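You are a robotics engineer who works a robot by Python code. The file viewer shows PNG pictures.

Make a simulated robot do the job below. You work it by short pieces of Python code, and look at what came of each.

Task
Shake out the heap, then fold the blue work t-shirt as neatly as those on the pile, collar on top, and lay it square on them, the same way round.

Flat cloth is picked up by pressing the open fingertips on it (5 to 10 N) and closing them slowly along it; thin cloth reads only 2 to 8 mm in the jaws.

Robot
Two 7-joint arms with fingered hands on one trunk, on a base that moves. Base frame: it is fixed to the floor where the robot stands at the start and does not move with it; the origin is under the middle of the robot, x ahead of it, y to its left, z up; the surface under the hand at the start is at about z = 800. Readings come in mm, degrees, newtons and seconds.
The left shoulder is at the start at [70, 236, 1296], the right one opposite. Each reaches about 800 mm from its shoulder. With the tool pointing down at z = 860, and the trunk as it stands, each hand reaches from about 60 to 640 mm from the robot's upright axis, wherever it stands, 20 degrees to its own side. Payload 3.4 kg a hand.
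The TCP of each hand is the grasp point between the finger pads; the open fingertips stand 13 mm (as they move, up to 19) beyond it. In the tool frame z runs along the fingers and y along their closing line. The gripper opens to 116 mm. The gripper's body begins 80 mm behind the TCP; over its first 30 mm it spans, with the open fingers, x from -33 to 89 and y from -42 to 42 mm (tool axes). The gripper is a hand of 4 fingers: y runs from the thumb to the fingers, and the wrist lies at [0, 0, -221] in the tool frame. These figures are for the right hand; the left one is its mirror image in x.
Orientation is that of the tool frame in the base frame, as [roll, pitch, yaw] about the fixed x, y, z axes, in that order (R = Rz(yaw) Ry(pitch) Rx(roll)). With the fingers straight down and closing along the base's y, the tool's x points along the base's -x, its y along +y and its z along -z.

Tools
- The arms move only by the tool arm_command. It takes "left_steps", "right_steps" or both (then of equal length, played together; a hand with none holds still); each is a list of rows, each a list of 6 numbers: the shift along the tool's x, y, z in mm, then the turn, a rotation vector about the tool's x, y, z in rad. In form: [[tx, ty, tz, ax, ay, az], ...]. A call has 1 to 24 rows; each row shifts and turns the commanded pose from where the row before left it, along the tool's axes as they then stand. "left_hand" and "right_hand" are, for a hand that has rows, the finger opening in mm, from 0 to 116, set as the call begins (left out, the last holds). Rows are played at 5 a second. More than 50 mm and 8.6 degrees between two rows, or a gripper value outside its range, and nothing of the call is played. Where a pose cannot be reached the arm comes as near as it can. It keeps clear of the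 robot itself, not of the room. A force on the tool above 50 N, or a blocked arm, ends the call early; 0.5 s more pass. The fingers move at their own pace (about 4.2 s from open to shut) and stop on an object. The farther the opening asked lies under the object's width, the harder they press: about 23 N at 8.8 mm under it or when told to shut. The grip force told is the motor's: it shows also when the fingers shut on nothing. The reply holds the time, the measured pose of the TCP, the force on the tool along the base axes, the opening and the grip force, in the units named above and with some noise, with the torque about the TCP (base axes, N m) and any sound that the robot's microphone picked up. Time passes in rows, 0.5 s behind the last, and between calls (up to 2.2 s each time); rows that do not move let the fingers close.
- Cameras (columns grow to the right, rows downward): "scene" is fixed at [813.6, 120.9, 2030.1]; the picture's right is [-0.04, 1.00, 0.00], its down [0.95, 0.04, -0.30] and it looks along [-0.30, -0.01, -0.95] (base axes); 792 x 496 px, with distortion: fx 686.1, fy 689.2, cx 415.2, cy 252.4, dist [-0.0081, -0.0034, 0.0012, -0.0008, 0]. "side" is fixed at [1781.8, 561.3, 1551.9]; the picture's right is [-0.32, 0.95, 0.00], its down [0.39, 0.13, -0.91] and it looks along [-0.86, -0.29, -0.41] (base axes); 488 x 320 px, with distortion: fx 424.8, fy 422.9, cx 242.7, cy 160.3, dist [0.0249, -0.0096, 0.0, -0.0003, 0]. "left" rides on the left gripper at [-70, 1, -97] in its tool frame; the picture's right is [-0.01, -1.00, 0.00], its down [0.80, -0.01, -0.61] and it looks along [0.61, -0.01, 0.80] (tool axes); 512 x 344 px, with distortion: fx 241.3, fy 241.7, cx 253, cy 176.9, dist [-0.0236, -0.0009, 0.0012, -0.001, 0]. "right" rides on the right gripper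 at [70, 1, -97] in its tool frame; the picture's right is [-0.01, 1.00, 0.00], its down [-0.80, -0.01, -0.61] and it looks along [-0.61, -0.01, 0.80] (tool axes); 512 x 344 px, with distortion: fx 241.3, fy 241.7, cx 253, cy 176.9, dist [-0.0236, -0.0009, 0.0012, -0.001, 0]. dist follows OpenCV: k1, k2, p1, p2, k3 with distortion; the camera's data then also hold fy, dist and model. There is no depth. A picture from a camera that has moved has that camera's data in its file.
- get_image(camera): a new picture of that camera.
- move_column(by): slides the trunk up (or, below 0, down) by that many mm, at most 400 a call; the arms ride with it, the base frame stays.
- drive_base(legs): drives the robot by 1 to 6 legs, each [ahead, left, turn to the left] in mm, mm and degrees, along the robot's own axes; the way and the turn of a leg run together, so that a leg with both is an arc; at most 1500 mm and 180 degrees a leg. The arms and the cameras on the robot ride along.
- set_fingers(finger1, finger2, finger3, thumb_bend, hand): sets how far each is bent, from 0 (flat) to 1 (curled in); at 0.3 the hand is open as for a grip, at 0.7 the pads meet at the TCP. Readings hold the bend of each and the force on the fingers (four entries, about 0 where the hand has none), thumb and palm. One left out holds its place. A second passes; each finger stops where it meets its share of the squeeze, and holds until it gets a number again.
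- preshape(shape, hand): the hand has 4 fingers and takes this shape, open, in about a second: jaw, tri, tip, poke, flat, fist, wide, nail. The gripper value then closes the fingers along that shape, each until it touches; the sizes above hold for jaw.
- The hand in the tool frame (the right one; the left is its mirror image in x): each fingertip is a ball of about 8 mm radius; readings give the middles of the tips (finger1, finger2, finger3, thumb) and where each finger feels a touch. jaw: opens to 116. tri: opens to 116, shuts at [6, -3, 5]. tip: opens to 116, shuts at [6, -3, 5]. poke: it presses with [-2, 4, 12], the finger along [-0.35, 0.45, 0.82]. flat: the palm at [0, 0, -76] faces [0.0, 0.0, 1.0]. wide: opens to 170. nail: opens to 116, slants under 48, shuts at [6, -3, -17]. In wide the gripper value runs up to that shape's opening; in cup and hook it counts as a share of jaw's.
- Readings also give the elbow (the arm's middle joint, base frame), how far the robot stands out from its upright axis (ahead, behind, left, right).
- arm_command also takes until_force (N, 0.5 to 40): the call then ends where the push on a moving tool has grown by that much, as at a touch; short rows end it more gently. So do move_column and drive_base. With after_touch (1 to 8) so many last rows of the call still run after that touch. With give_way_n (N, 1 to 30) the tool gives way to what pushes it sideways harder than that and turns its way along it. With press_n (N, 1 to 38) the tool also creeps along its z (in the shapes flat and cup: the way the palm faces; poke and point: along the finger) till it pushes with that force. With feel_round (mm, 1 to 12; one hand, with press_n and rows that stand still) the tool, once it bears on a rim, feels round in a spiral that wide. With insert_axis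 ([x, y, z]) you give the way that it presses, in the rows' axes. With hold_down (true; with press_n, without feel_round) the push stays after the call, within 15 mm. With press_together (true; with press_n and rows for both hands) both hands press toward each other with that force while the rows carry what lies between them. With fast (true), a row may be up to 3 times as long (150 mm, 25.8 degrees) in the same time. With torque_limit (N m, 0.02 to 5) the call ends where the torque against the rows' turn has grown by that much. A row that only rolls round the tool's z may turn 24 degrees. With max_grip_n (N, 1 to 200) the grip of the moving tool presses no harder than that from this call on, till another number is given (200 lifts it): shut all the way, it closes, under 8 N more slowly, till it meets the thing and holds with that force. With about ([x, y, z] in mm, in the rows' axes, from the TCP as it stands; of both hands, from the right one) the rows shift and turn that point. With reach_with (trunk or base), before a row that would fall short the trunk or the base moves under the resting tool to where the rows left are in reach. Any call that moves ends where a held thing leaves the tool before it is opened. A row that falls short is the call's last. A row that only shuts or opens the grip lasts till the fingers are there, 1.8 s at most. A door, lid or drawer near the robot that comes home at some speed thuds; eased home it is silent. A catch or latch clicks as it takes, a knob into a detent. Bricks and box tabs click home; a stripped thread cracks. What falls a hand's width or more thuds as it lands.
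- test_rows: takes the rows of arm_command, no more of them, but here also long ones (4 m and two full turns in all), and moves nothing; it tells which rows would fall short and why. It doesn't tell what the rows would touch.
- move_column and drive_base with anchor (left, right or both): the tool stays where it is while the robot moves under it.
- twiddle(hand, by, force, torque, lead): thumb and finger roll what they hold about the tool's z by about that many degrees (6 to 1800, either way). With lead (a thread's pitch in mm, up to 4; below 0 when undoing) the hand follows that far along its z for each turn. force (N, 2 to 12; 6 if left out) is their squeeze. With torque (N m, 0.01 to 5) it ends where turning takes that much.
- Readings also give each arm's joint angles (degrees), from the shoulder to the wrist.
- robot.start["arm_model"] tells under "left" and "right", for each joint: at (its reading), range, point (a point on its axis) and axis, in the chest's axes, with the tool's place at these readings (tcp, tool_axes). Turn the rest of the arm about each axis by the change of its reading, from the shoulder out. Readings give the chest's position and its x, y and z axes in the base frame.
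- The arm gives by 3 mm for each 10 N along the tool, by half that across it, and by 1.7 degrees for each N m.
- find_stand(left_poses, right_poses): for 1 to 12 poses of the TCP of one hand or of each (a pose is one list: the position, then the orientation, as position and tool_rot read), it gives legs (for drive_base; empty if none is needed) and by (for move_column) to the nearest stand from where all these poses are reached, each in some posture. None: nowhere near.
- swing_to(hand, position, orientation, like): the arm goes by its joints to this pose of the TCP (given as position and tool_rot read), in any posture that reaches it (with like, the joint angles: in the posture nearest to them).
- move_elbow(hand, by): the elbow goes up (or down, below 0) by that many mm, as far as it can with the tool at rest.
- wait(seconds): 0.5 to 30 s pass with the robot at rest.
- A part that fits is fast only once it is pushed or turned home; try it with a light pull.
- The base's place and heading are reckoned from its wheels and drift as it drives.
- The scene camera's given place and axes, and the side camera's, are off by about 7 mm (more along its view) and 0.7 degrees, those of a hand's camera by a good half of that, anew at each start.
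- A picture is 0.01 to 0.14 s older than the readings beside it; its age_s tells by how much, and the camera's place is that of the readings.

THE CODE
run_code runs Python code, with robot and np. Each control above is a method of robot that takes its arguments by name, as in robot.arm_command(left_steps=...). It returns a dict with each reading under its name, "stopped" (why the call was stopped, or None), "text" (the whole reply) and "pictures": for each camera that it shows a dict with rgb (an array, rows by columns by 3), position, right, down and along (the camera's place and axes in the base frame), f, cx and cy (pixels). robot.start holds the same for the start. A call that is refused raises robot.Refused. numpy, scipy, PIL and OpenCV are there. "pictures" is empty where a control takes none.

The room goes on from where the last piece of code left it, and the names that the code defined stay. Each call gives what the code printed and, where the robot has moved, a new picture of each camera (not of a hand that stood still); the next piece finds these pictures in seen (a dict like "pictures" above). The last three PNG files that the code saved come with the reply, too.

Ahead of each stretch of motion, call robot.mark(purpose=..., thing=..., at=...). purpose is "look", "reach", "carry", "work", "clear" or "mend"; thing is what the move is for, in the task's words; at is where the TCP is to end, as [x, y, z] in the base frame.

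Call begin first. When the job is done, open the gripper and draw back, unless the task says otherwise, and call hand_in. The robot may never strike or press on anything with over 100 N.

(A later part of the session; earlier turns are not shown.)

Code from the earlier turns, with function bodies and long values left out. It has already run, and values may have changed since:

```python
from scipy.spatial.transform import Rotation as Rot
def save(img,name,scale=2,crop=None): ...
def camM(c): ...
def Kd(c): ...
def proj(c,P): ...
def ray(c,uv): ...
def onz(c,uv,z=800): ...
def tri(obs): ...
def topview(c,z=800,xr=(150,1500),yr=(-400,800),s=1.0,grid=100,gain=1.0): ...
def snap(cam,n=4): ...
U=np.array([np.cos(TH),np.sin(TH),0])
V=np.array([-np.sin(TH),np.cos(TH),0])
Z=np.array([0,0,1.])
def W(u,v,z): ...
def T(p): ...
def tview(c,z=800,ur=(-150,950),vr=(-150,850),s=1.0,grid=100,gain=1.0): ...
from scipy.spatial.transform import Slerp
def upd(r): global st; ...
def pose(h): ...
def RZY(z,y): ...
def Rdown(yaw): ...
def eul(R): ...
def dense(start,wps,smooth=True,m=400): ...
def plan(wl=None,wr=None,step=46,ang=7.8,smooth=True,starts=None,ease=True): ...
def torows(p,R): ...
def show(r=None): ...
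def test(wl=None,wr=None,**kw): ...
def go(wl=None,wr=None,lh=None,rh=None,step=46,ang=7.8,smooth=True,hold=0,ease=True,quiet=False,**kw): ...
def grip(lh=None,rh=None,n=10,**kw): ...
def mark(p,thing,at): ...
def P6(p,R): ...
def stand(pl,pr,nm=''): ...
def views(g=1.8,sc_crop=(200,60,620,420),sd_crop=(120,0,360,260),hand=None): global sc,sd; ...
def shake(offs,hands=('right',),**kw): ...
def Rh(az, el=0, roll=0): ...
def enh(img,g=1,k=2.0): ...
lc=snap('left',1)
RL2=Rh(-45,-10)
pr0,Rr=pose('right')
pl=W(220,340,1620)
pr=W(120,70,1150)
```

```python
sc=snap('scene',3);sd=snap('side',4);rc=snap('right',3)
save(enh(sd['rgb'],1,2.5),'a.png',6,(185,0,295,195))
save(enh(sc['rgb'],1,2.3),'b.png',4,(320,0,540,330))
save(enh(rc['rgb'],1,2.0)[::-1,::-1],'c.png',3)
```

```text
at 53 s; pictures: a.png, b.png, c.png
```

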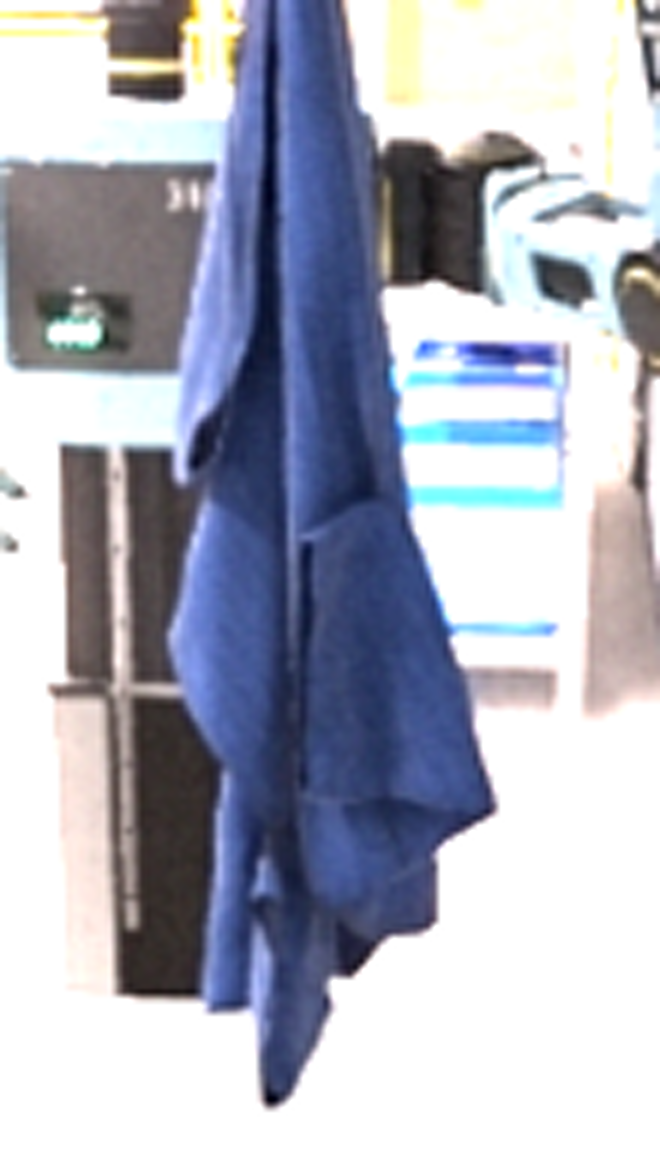

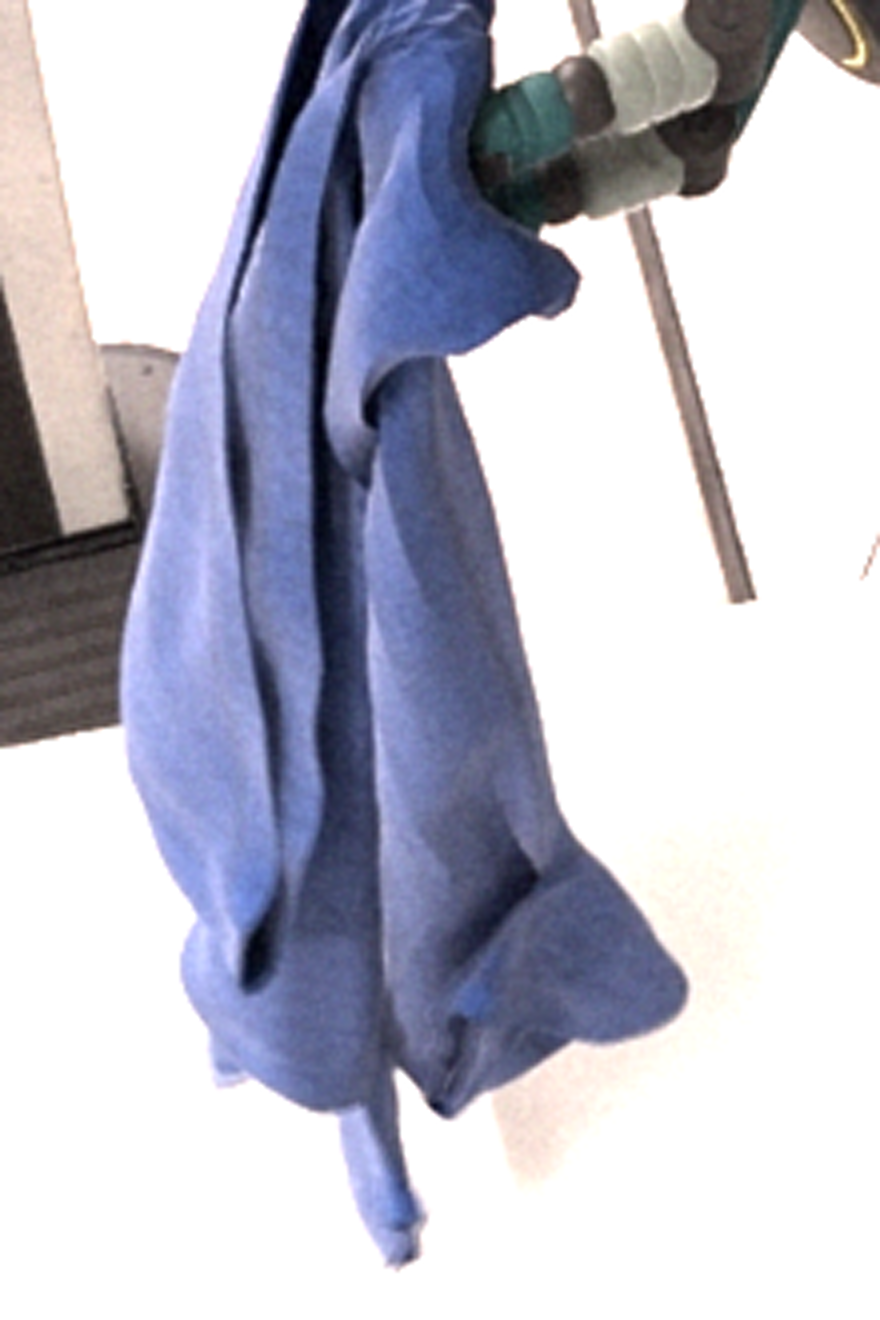

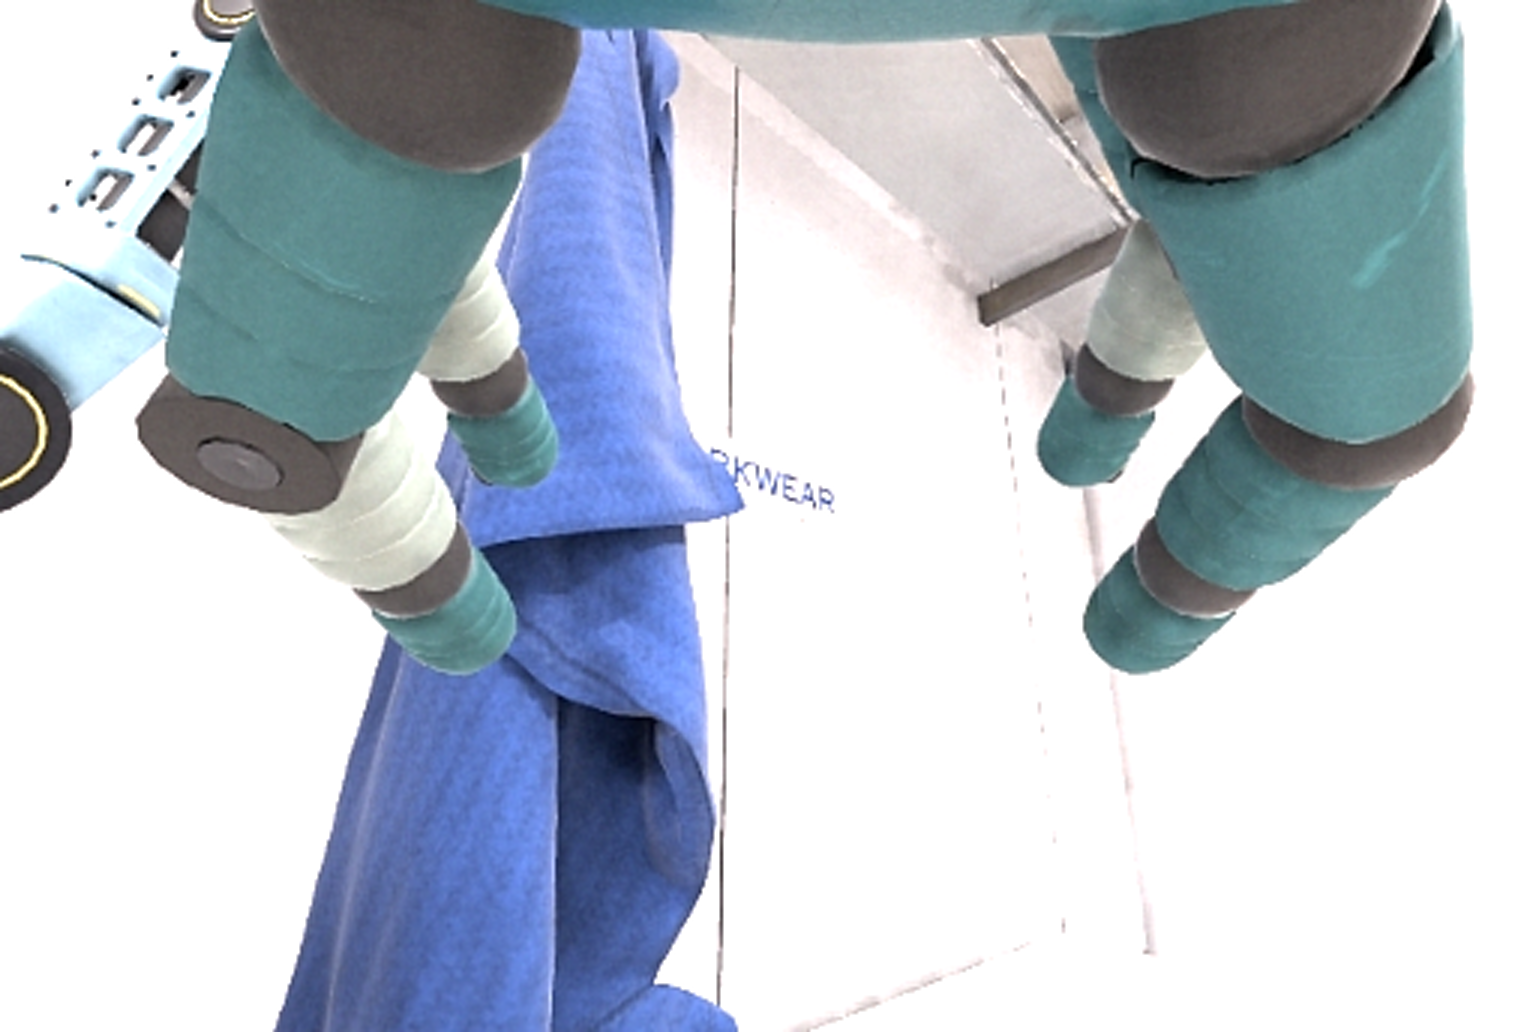

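```python
def fl(x,y,s=3): return [511-x/s,343-y/s]
p,e=tri([(sc,[382,247]),(sd,[215.5,80]),(rc,fl(742,508))]);print('hem2',T(p),e)
print('lowest',T(tri([(sc,[420,316]),(sd,[230,184])])[0]),tri([(sc,[420,316]),(sd,[230,184])])[1])
print('shoulder?',T(tri([(sc,[491,250]),(sd,[267.5,134.5])])[0]),tri([(sc,[491,250]),(sd,[267.5,134.5])])[1])
print('sleeve top',T(tri([(sc,[431,279]),(sd,[235,133])])[0]),tri([(sc,[431,279]),(sd,[235,133])])[1])
def onv(c,uv,v0):
    d=ray(c,uv)[0];o=c['position'];t=(v0-T(o)[1])/(d@V);return T(o+t*d)
print('shelf',onv(rc,fl(985,305),765),onv(rc,fl(700,35),765),onv(rc,fl(985,40),500),onv(rc,fl(1130,230),500))
print('sign',onv(rc,fl(830,500),765))
save(enh(rc['rgb'],1,1.2)[::-1,::-1],'c.png',3)
```

```text
hem2 [ 285.5  284.  1238.9] [9.44347941878931, 5.394103776004536, 5.41165157543803]
lowest [298.9 330.  879.6] [7.808657363554459, 7.808657363554369]
shoulder? [ 256.2  449.3 1049. ] [4.503749645383626, 4.503749645383634]
sleeve top [ 286.4  347.5 1062.5] [8.01572862174751, 8.015728621747542]
shelf [1513.4  765.  2159. ] [ 612.3  765.  2286.4] [1135.3  500.  2487.3] [1854.1  500.  2421. ]
sign [ 907.3  765.  1509.9]
at 53 s; pictures: c.png
```

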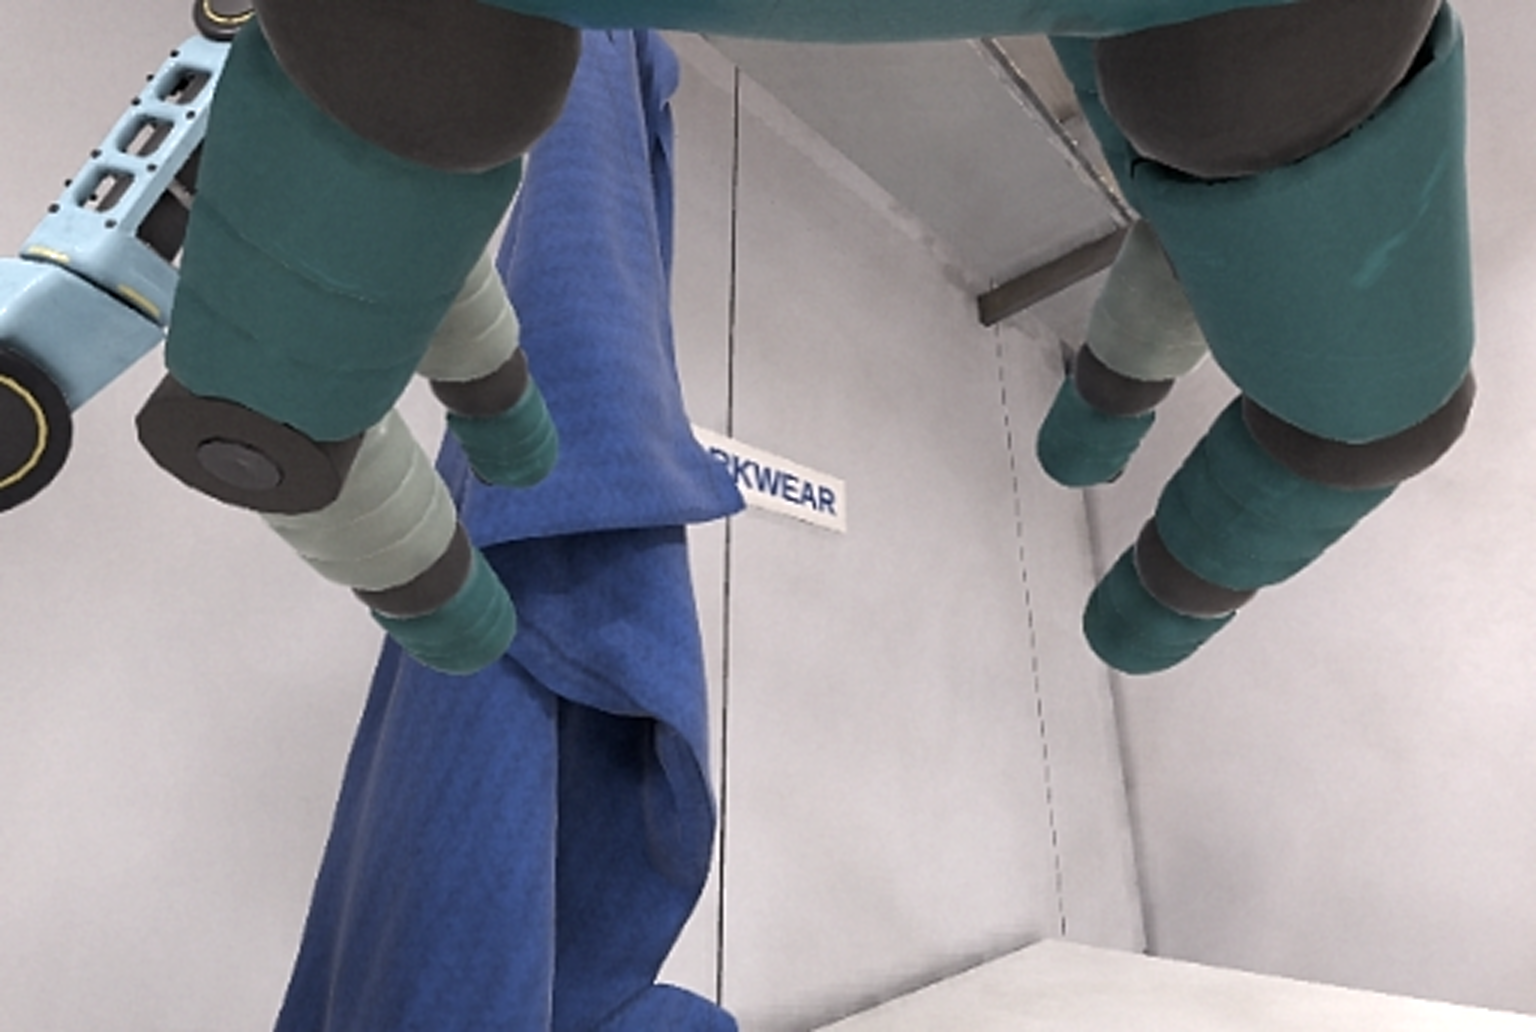

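```python
def TV(a): a=np.array(a,float); return a[0]*U+a[1]*V+a[2]*Z
def RT(z,y): return RZY(TV(z),TV(y))
def ok(wl=None,wr=None,**kw):
    P=plan(wl,wr,step=kw.get('step',46),ang=kw.get('ang',7.8),smooth=kw.get('smooth',True))
    n=len(list(P.values())[0][0])-1
    idx=np.unique(np.round(np.linspace(0,n,min(n,24)+1)).astype(int))
    r=robot.test_rows(**{h+'_steps':torows(p[idx],R[idx]) for h,(p,R) in P.items()})
    t=r['text'].split('\n');good='every row is in reach' in r['text']
    print('rows',n,[l for l in t if 'fingertips at' not in l]);return good
for s in ([214,79],[217,75],[221,66],[225,58]):
    print(s,[T(tri([(sd,s),(sc,c)])[0]) for c in ([380,244],[388,225],[386,190])])
print('seam back',[(T(tri([(rc,fl(480,548)),(sc,c)])[0]),round(tri([(rc,fl(480,548)),(sc,c)])[1][0])) for c in ([351,165],[353,190],[362,215],[372,230])])
print('seam mid',[(T(tri([(rc,fl(640,527)),(sc,c)])[0]),round(tri([(rc,fl(640,527)),(sc,c)])[1][0])) for c in ([351,165],[353,190],[362,215],[372,230],[378,240])])
RR=RT([0.35,0.55,0.76],[-0.2,0.8,-0.55])
tgt=W(262,280,1262)
pre=tgt-RR.apply([0,0,100])
print(T(pre))
ok(wr=[(pre,RR),(tgt,RR)])
```

```text
[214, 79] [array([ 276.8,  282.1, 1237.2]), array([ 255.4,  287.6, 1233.4]), array([ 207.1,  287.2, 1223.1])]
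[217, 75] [array([ 280. ,  287.1, 1250.2]), array([ 258.8,  292.6, 1246.4]), array([ 211.1,  292.4, 1236.6])]
[221, 66] [array([ 288.3,  294. , 1279.4]), array([ 267.7,  299.4, 1275.9]), array([ 221.9,  299.3, 1267.2])]
[225, 58] [array([ 295.6,  300.7, 1304.7]), array([ 275.5,  305.9, 1301.4]), array([ 231.2,  306.1, 1293.6])]
seam back [(array([ 154.3,  271.6, 1197.6]), 7), (array([ 170.3,  271.8, 1192.4]), 9), (array([ 190.2,  281.5, 1191. ]), 25), (array([ 204.3,  293.3, 1192.4]), 35)]
seam mid [(array([ 186.8,  261.6, 1219.5]), 29), (array([ 204.5,  263.9, 1216.1]), 14), (array([ 227. ,  275. , 1217.3]), 1), (array([ 243.2,  287. , 1220.5]), 7), (array([ 253.6,  294.3, 1222.5]), 12)]
[ 227.   225.1 1186.1]
rows 14 ['every row is in reach']
at 53 s; pictures: scene, side
```

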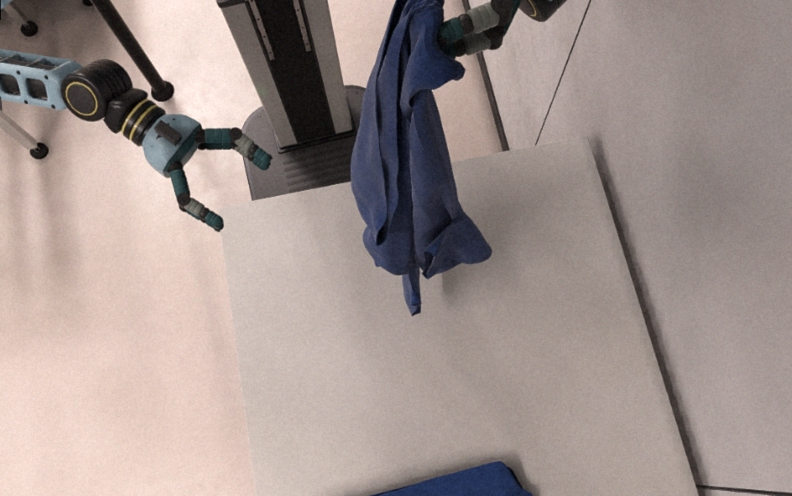

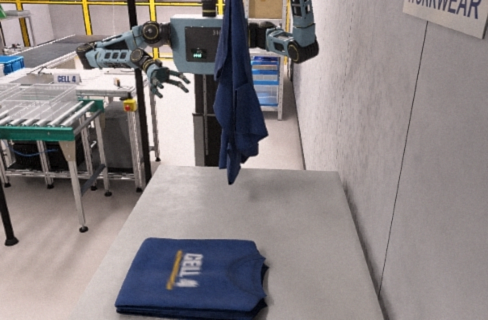

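```python
tgt=W(250,281,1252)
pre=tgt-RR.apply([0,0,90])
mark('reach','second hem corner of the t-shirt',tgt)
rc0=rc
r=go(wr=[(pre,RR)],rh=64)
sc=snap('scene',2);sd=snap('side',2);rc=snap('right',2)
save(enh(rc['rgb'],1,1.6),'c.png',2.5)
save(enh(sd['rgb'],1,2.0),'a.png',6,(150,20,295,150))
```

```text
t 55.7 stopped None base [13.8, -181.1, 17.8] chest z 1295.9
  left T [ 221.9  360.4 1560.1] rot [177.5, 87.3, 146.2] F [2.8, -3.3, 5.8] w 0.0 gf 23.2 elbT [ -27.5  562.8 1284. ] q [ 81.  29. -12.  94.  77. -75.  89.]
  right T [ 218.3  232.2 1184.1] rot [-34.4, 23.3, 11.1] F [1.1, -0.8, 3.1] w 63.8 gf 0.1 elbT [ -92.3  -86.5 1059. ] q [  25.   13.  -46.   77. -165.  -54.   55.]
  >> ["right joints allow a turn about the tool's z of: [140.0, -220.0]"]
at 56 s; pictures: scene, right, side, c.png, a.png
```

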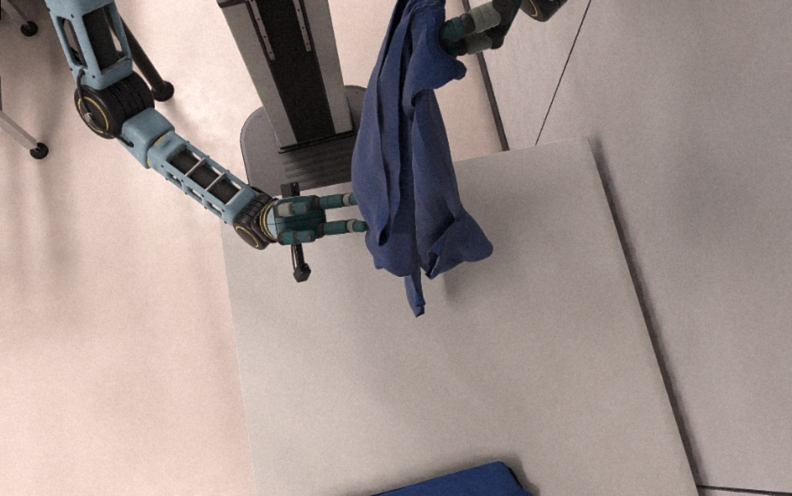

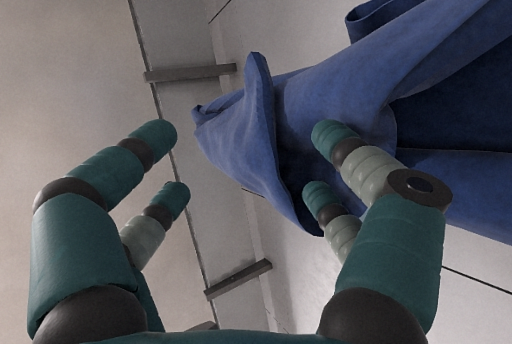

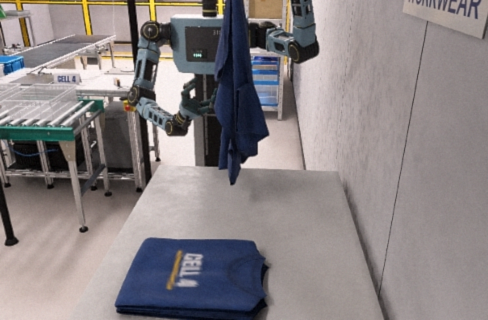

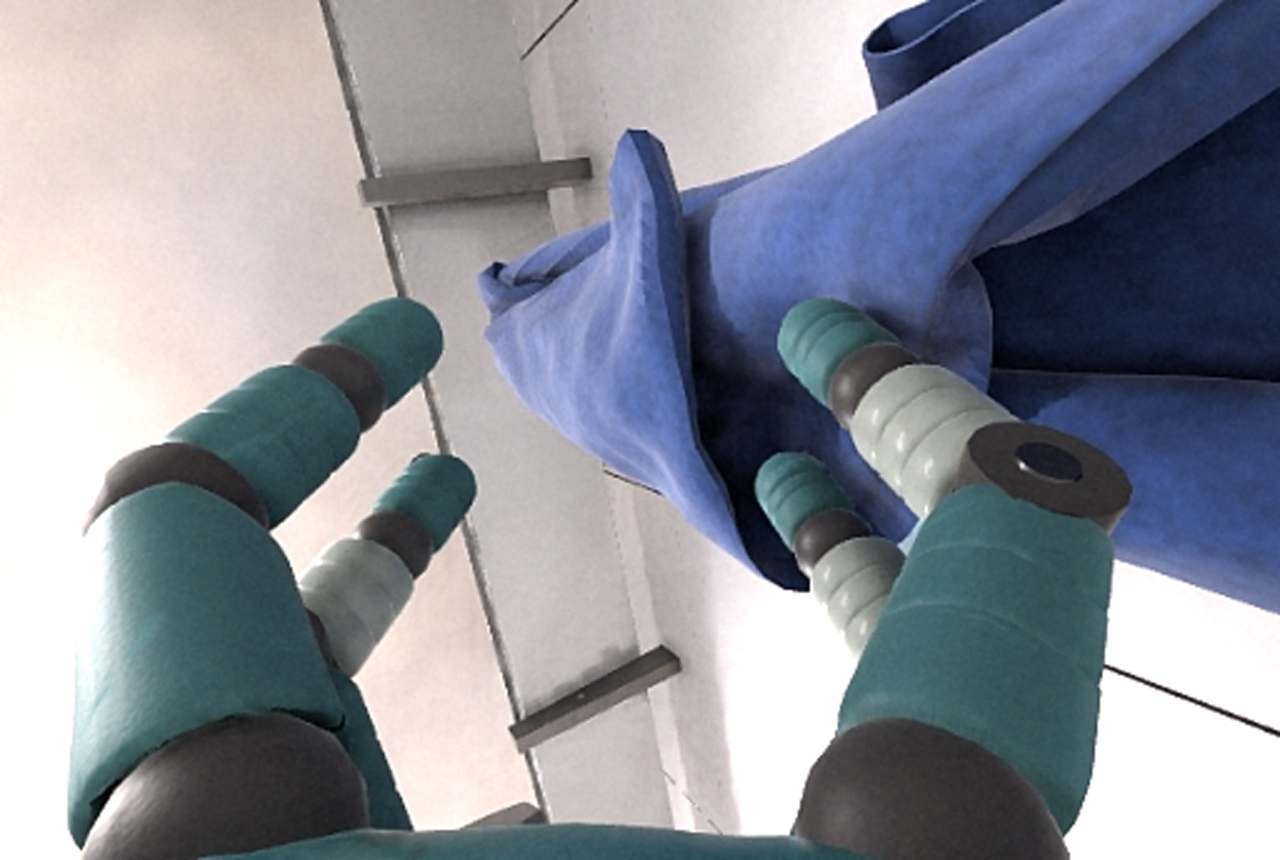

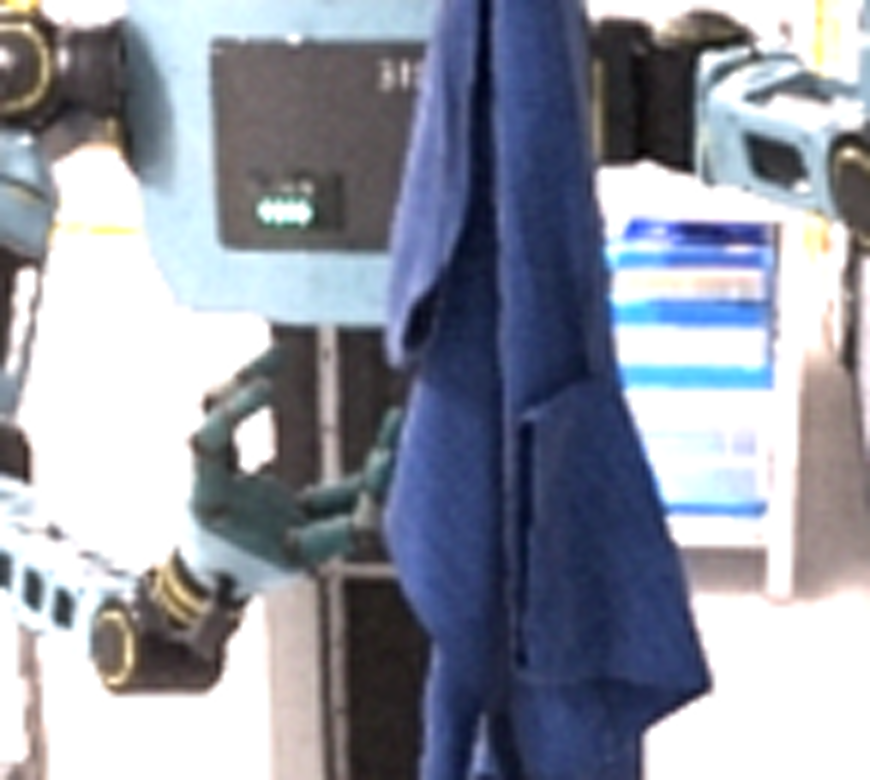

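```python
p,e=tri([(rc,[256,52]),(rc0,fl(742,508)),(sd,[216,79.5])]);print(T(p),e)
pc,Rc=pose('right')
print('corner in tool',Rc.inv().apply(p-pc))
q=Rc.inv().apply(p-pc)
tgt=pc+Rc.apply([q[0]-33,q[1]-2,q[2]+12])
print(T(tgt))
mark('reach','second hem corner of the t-shirt',tgt)
if ok(wr=[(tgt,Rc)]):
    r=go(wr=[(tgt,Rc)],step=30)
rc=snap('right',1);save(enh(rc['rgb'],1,2),'c.png',2.5)
```

```text
[ 285.3  280.9 1237.8] [3.1331958356860263, 3.7189066120547003, 1.0039011879381703]
corner in tool [38.2  0.4 91.1]
[ 259.7  287.2 1261. ]
rows 4 ['every row is in reach']
t 57.9 stopped None base [13.8, -181.1, 17.8] chest z 1295.3
  left T [ 222.4  360.6 1559.9] rot [177.8, 87.3, 146.5] F [2.4, -3.3, 5.7] w 0.0 gf 23.4 elbT [ -27.8  561.8 1284. ] q [ 81.  29. -12.  94.  77. -75.  89.]
  right T [ 260.   287.5 1260.7] rot [-34.4, 23.4, 11.1] F [0.9, -1.0, 2.7] w 63.8 gf 0.1 elbT [ -23.   -64.4 1112. ] q [  45.   10.  -59.   71. -142.  -49.   44.]
  >> ["right joints allow a turn about the tool's z of: [140.0, -220.0]"]
at 58 s; pictures: scene, right, side, c.png
```

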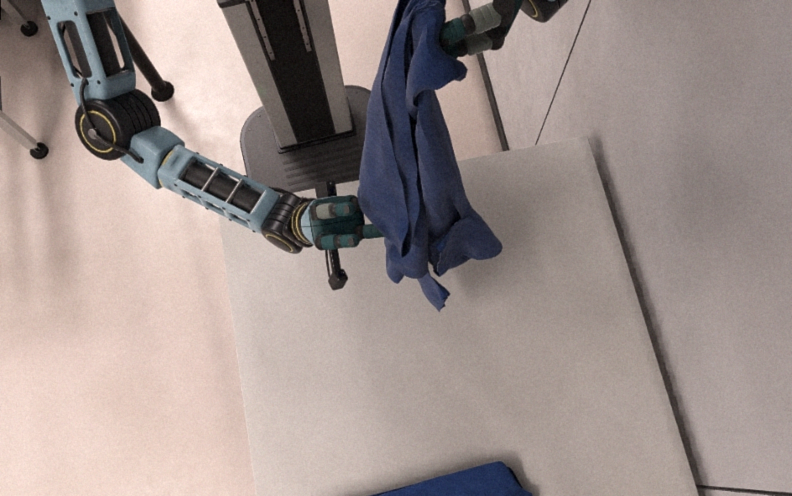

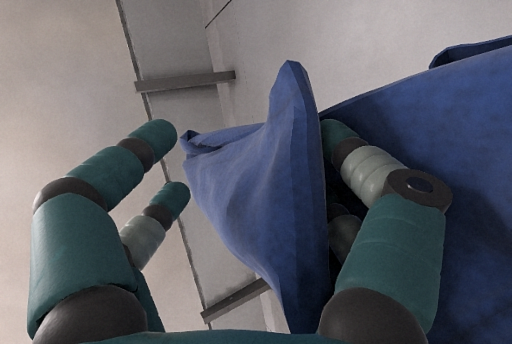

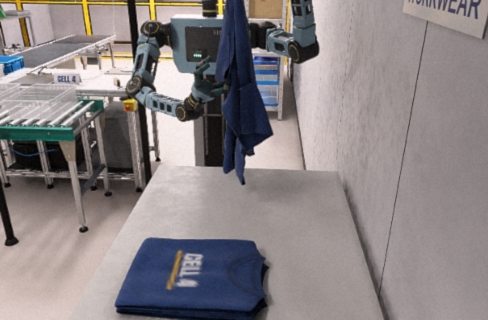

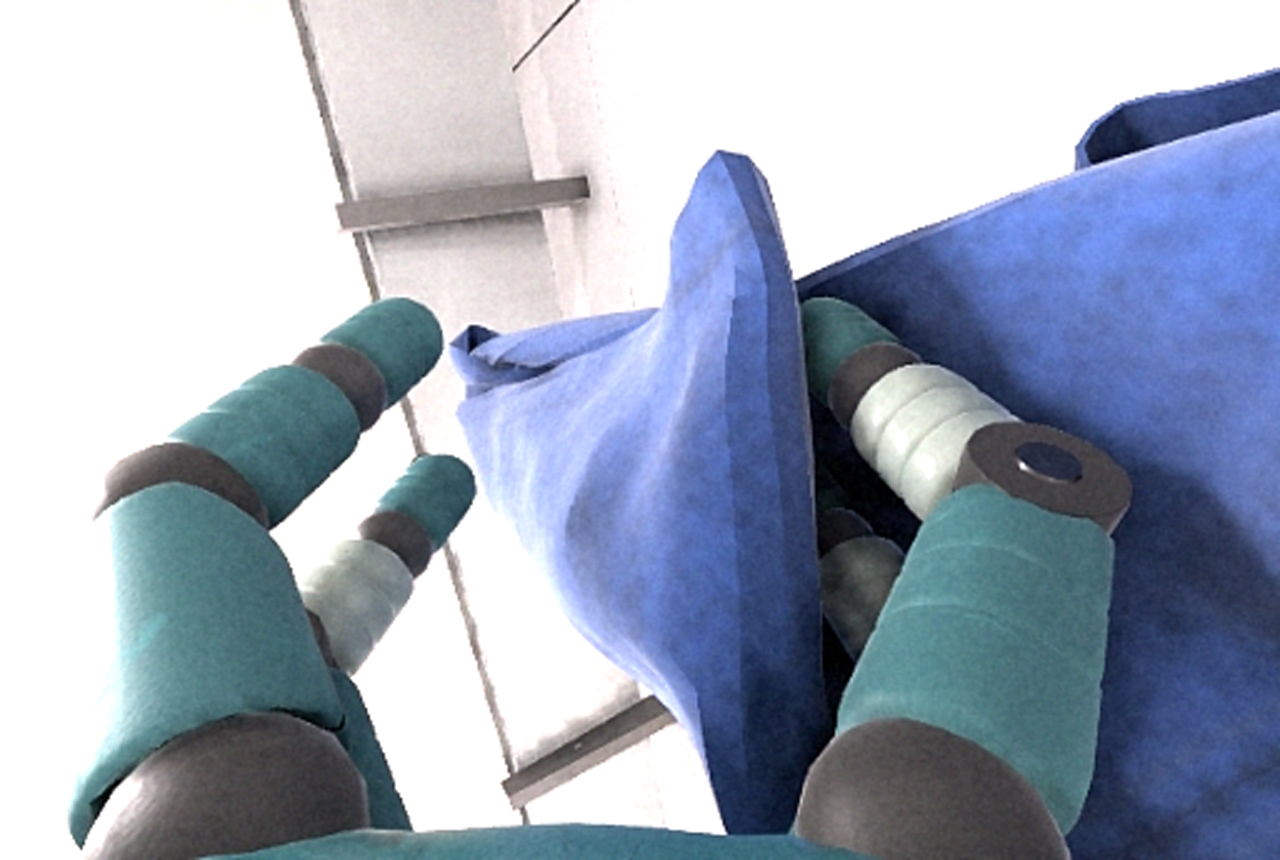

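```python
r=grip(rh=0,n=9)
rc=snap('right',1);save(enh(rc['rgb'],1,2),'c.png',2.5)
```

```text
t 65.1 stopped None base [13.8, -181.1, 17.8] chest z 1295.3
  left T [ 222.4  360.6 1559.9] rot [177.8, 87.3, 146.5] F [2.4, -3.6, 5.7] w 0.0 gf 22.9 elbT [ -27.8  561.8 1284. ] q [ 81.  29. -12.  94.  77. -75.  89.]
  right T [ 260.1  287.1 1260.9] rot [-34.4, 23.4, 11.1] F [0.7, -0.8, 3.0] w 0.0 gf 23.5 elbT [ -23.   -64.4 1112. ] q [  45.   10.  -59.   71. -142.  -49.   44.]
  >> ["right joints allow a turn about the tool's z of: [140.0, -220.0]"]
at 65 s; pictures: scene, right, side, c.png
```

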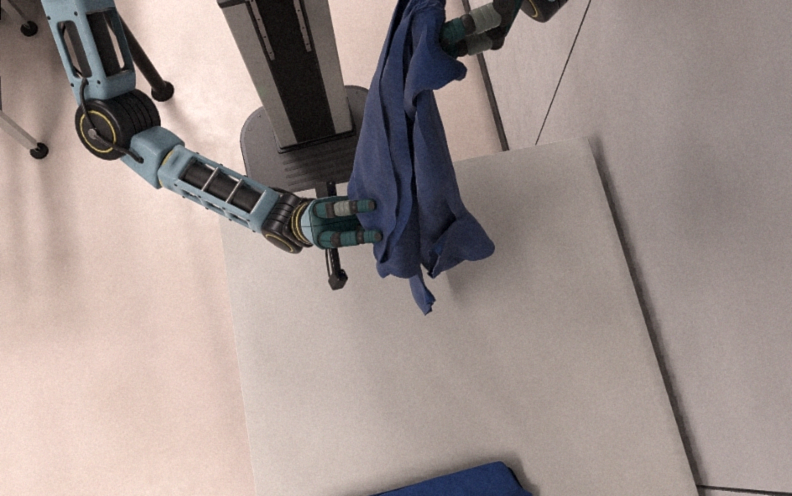

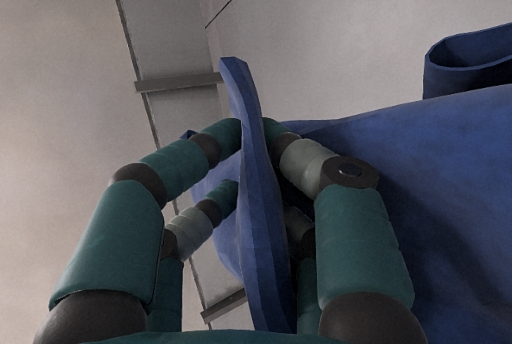

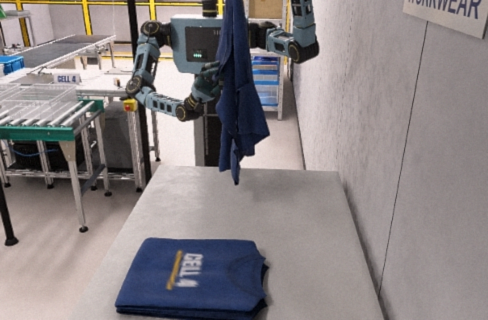

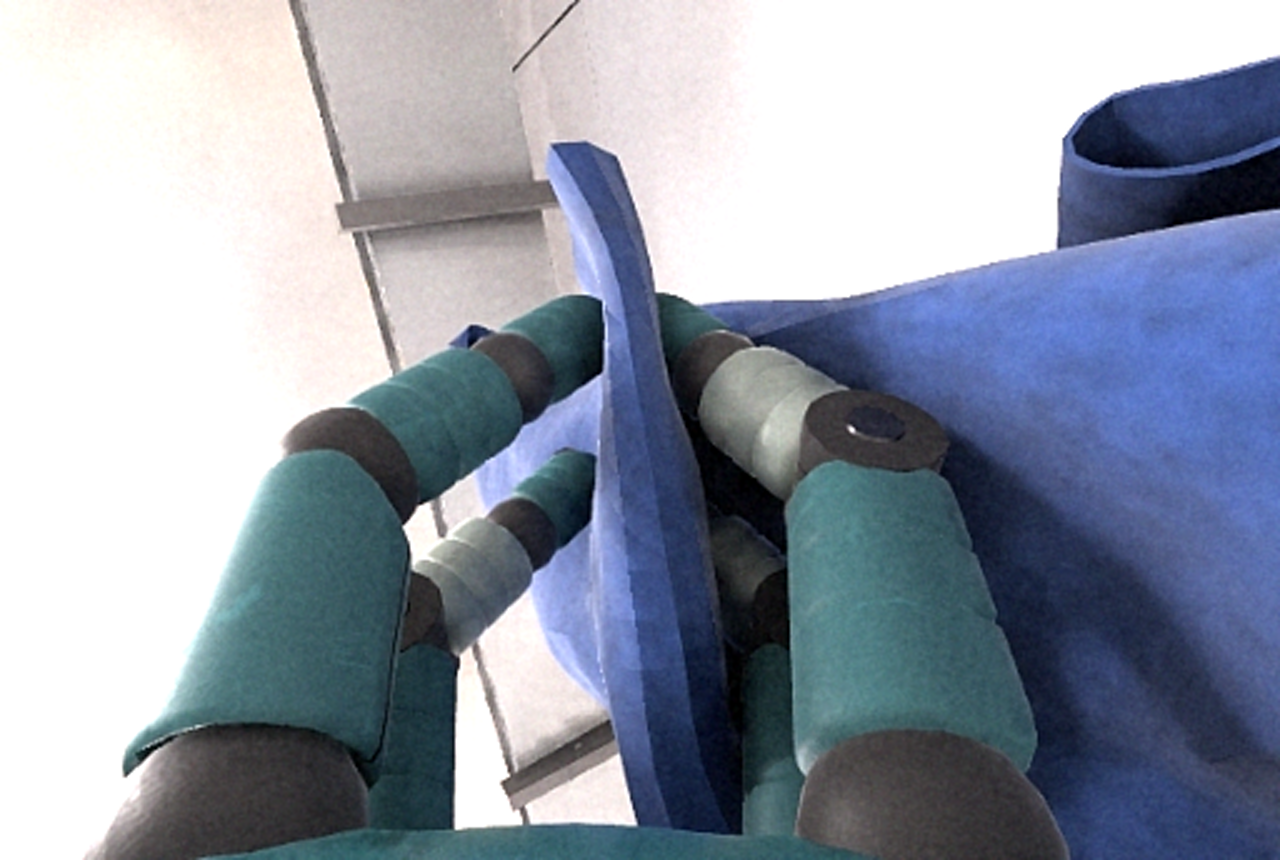

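```python
RRh=Rh(65,0,180)
print(np.degrees((pose('right')[1].inv()*RRh).magnitude()), RRh.apply([1,0,0]))
pl=W(230,430,1540);pr=W(240,110,1540)
mark('work','shake out the t-shirt',pr)
wl=[(W(226,400,1555),Rh(-52,0)),(pl,Rh(-60,0))];wr=[(W(250,180,1370),Slerp([0,1],Rot.concatenate([pose('right')[1],RRh]))(0.5)),(pr,RRh)]
if ok(wl,wr): r=go(wl,wr)
```

```text
129.4488751526953 [-0.  0.  1.]
rows 18 ['every row is in reach']
t 70.3 stopped None base [13.8, -181.1, 17.8] chest z 1295.6
  left T [ 229.4  429.8 1539.4] rot [-56.1, 89.8, -102.4] F [3.3, -4.2, 5.9] w 0.0 gf 23.0 elbT [ -32.4  568.1 1278. ] q [ 79.  30.  -2.  75.  96. -84.  65.]
  right T [ 237.7  110.5 1540.6] rot [74.1, -89.8, -175.2] F [2.6, 2.7, -0.6] w 0.0 gf 23.2 elbT [-112.  -242.3 1460. ] q [ 154.   50. -131.   92. -164.  -32.   23.]
  >> ["left joints allow a turn about the tool's z of: [230.0, -110.0]", "right joints allow a turn about the tool's z of: [160.0, -190.0]"]
at 71 s; pictures: scene, right, left, side
```

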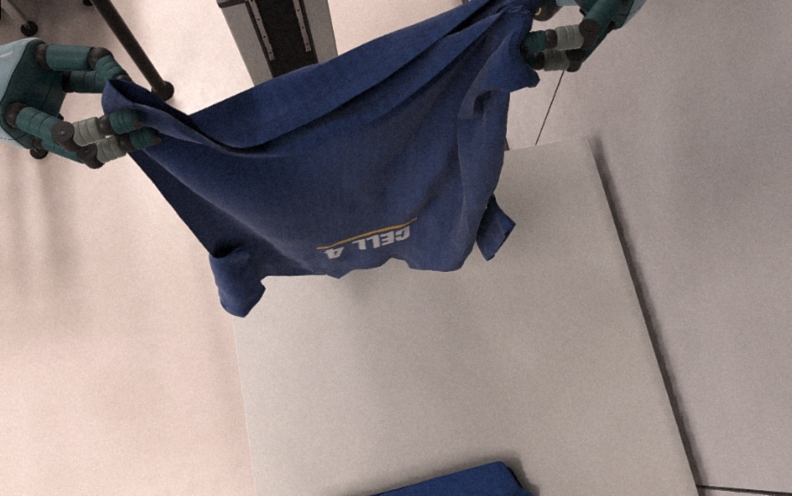

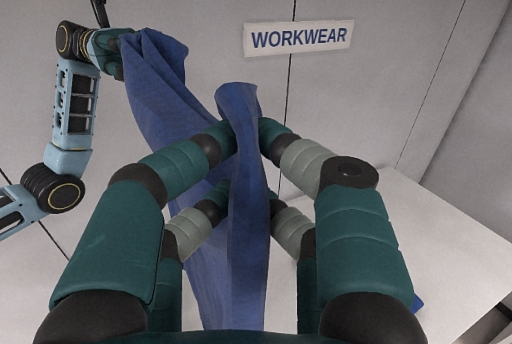

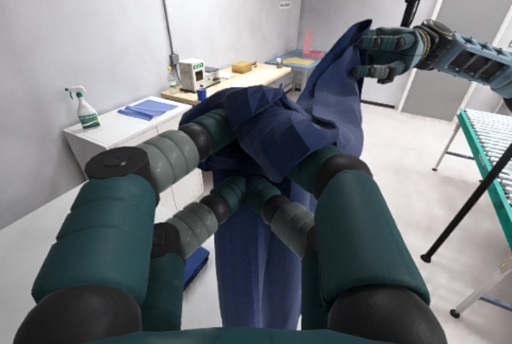

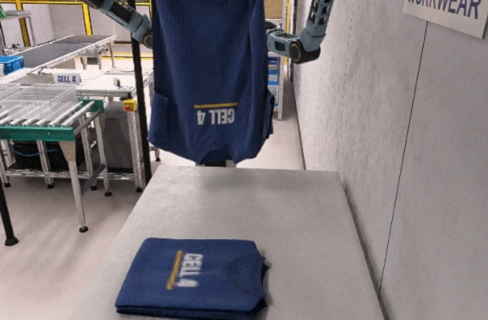

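```python
sc=snap('scene',3);sd=snap('side',4);rc=snap('right',2);lc=snap('left',2)
save(enh(sd['rgb'],1,2.5),'a.png',6,(130,0,300,185))
save(enh(sc['rgb'],1,2.3),'b.png',3,(60,0,600,330))
save(enh(rc['rgb'],1,2.0),'c.png',6,(90,10,300,200))
def onu(c,uv,u0):
    d=ray(c,uv)[0];o=c['position'];t=(u0-T(o)[0])/(d@U);return T(o+t*d)
for uv in ([195,163],[237,165],[196,106],[238,104],[152,50],[267,50],[148,140]):print(uv,onu(sd,uv,235))
print(T(tri([(sd,[196,106]),(sc,[318,248])])[0]),T(tri([(sd,[238,104]),(sc,[416,218])])[0]))
```

```text
[195, 163] [235.  190.8 923.2]
[237, 165] [235.  340.1 921.4]
[196, 106] [ 235.   204.1 1133.7]
[238, 104] [ 235.   344.7 1144.4]
[152, 50] [ 235.    71.3 1315. ]
[267, 50] [ 235.   436.  1320.8]
[148, 140] [ 235.    28.9 1005.4]
[ 229.7  205.  1132.2] [ 216.1  344.9 1139. ]
at 72 s; pictures: a.png, b.png, c.png
```

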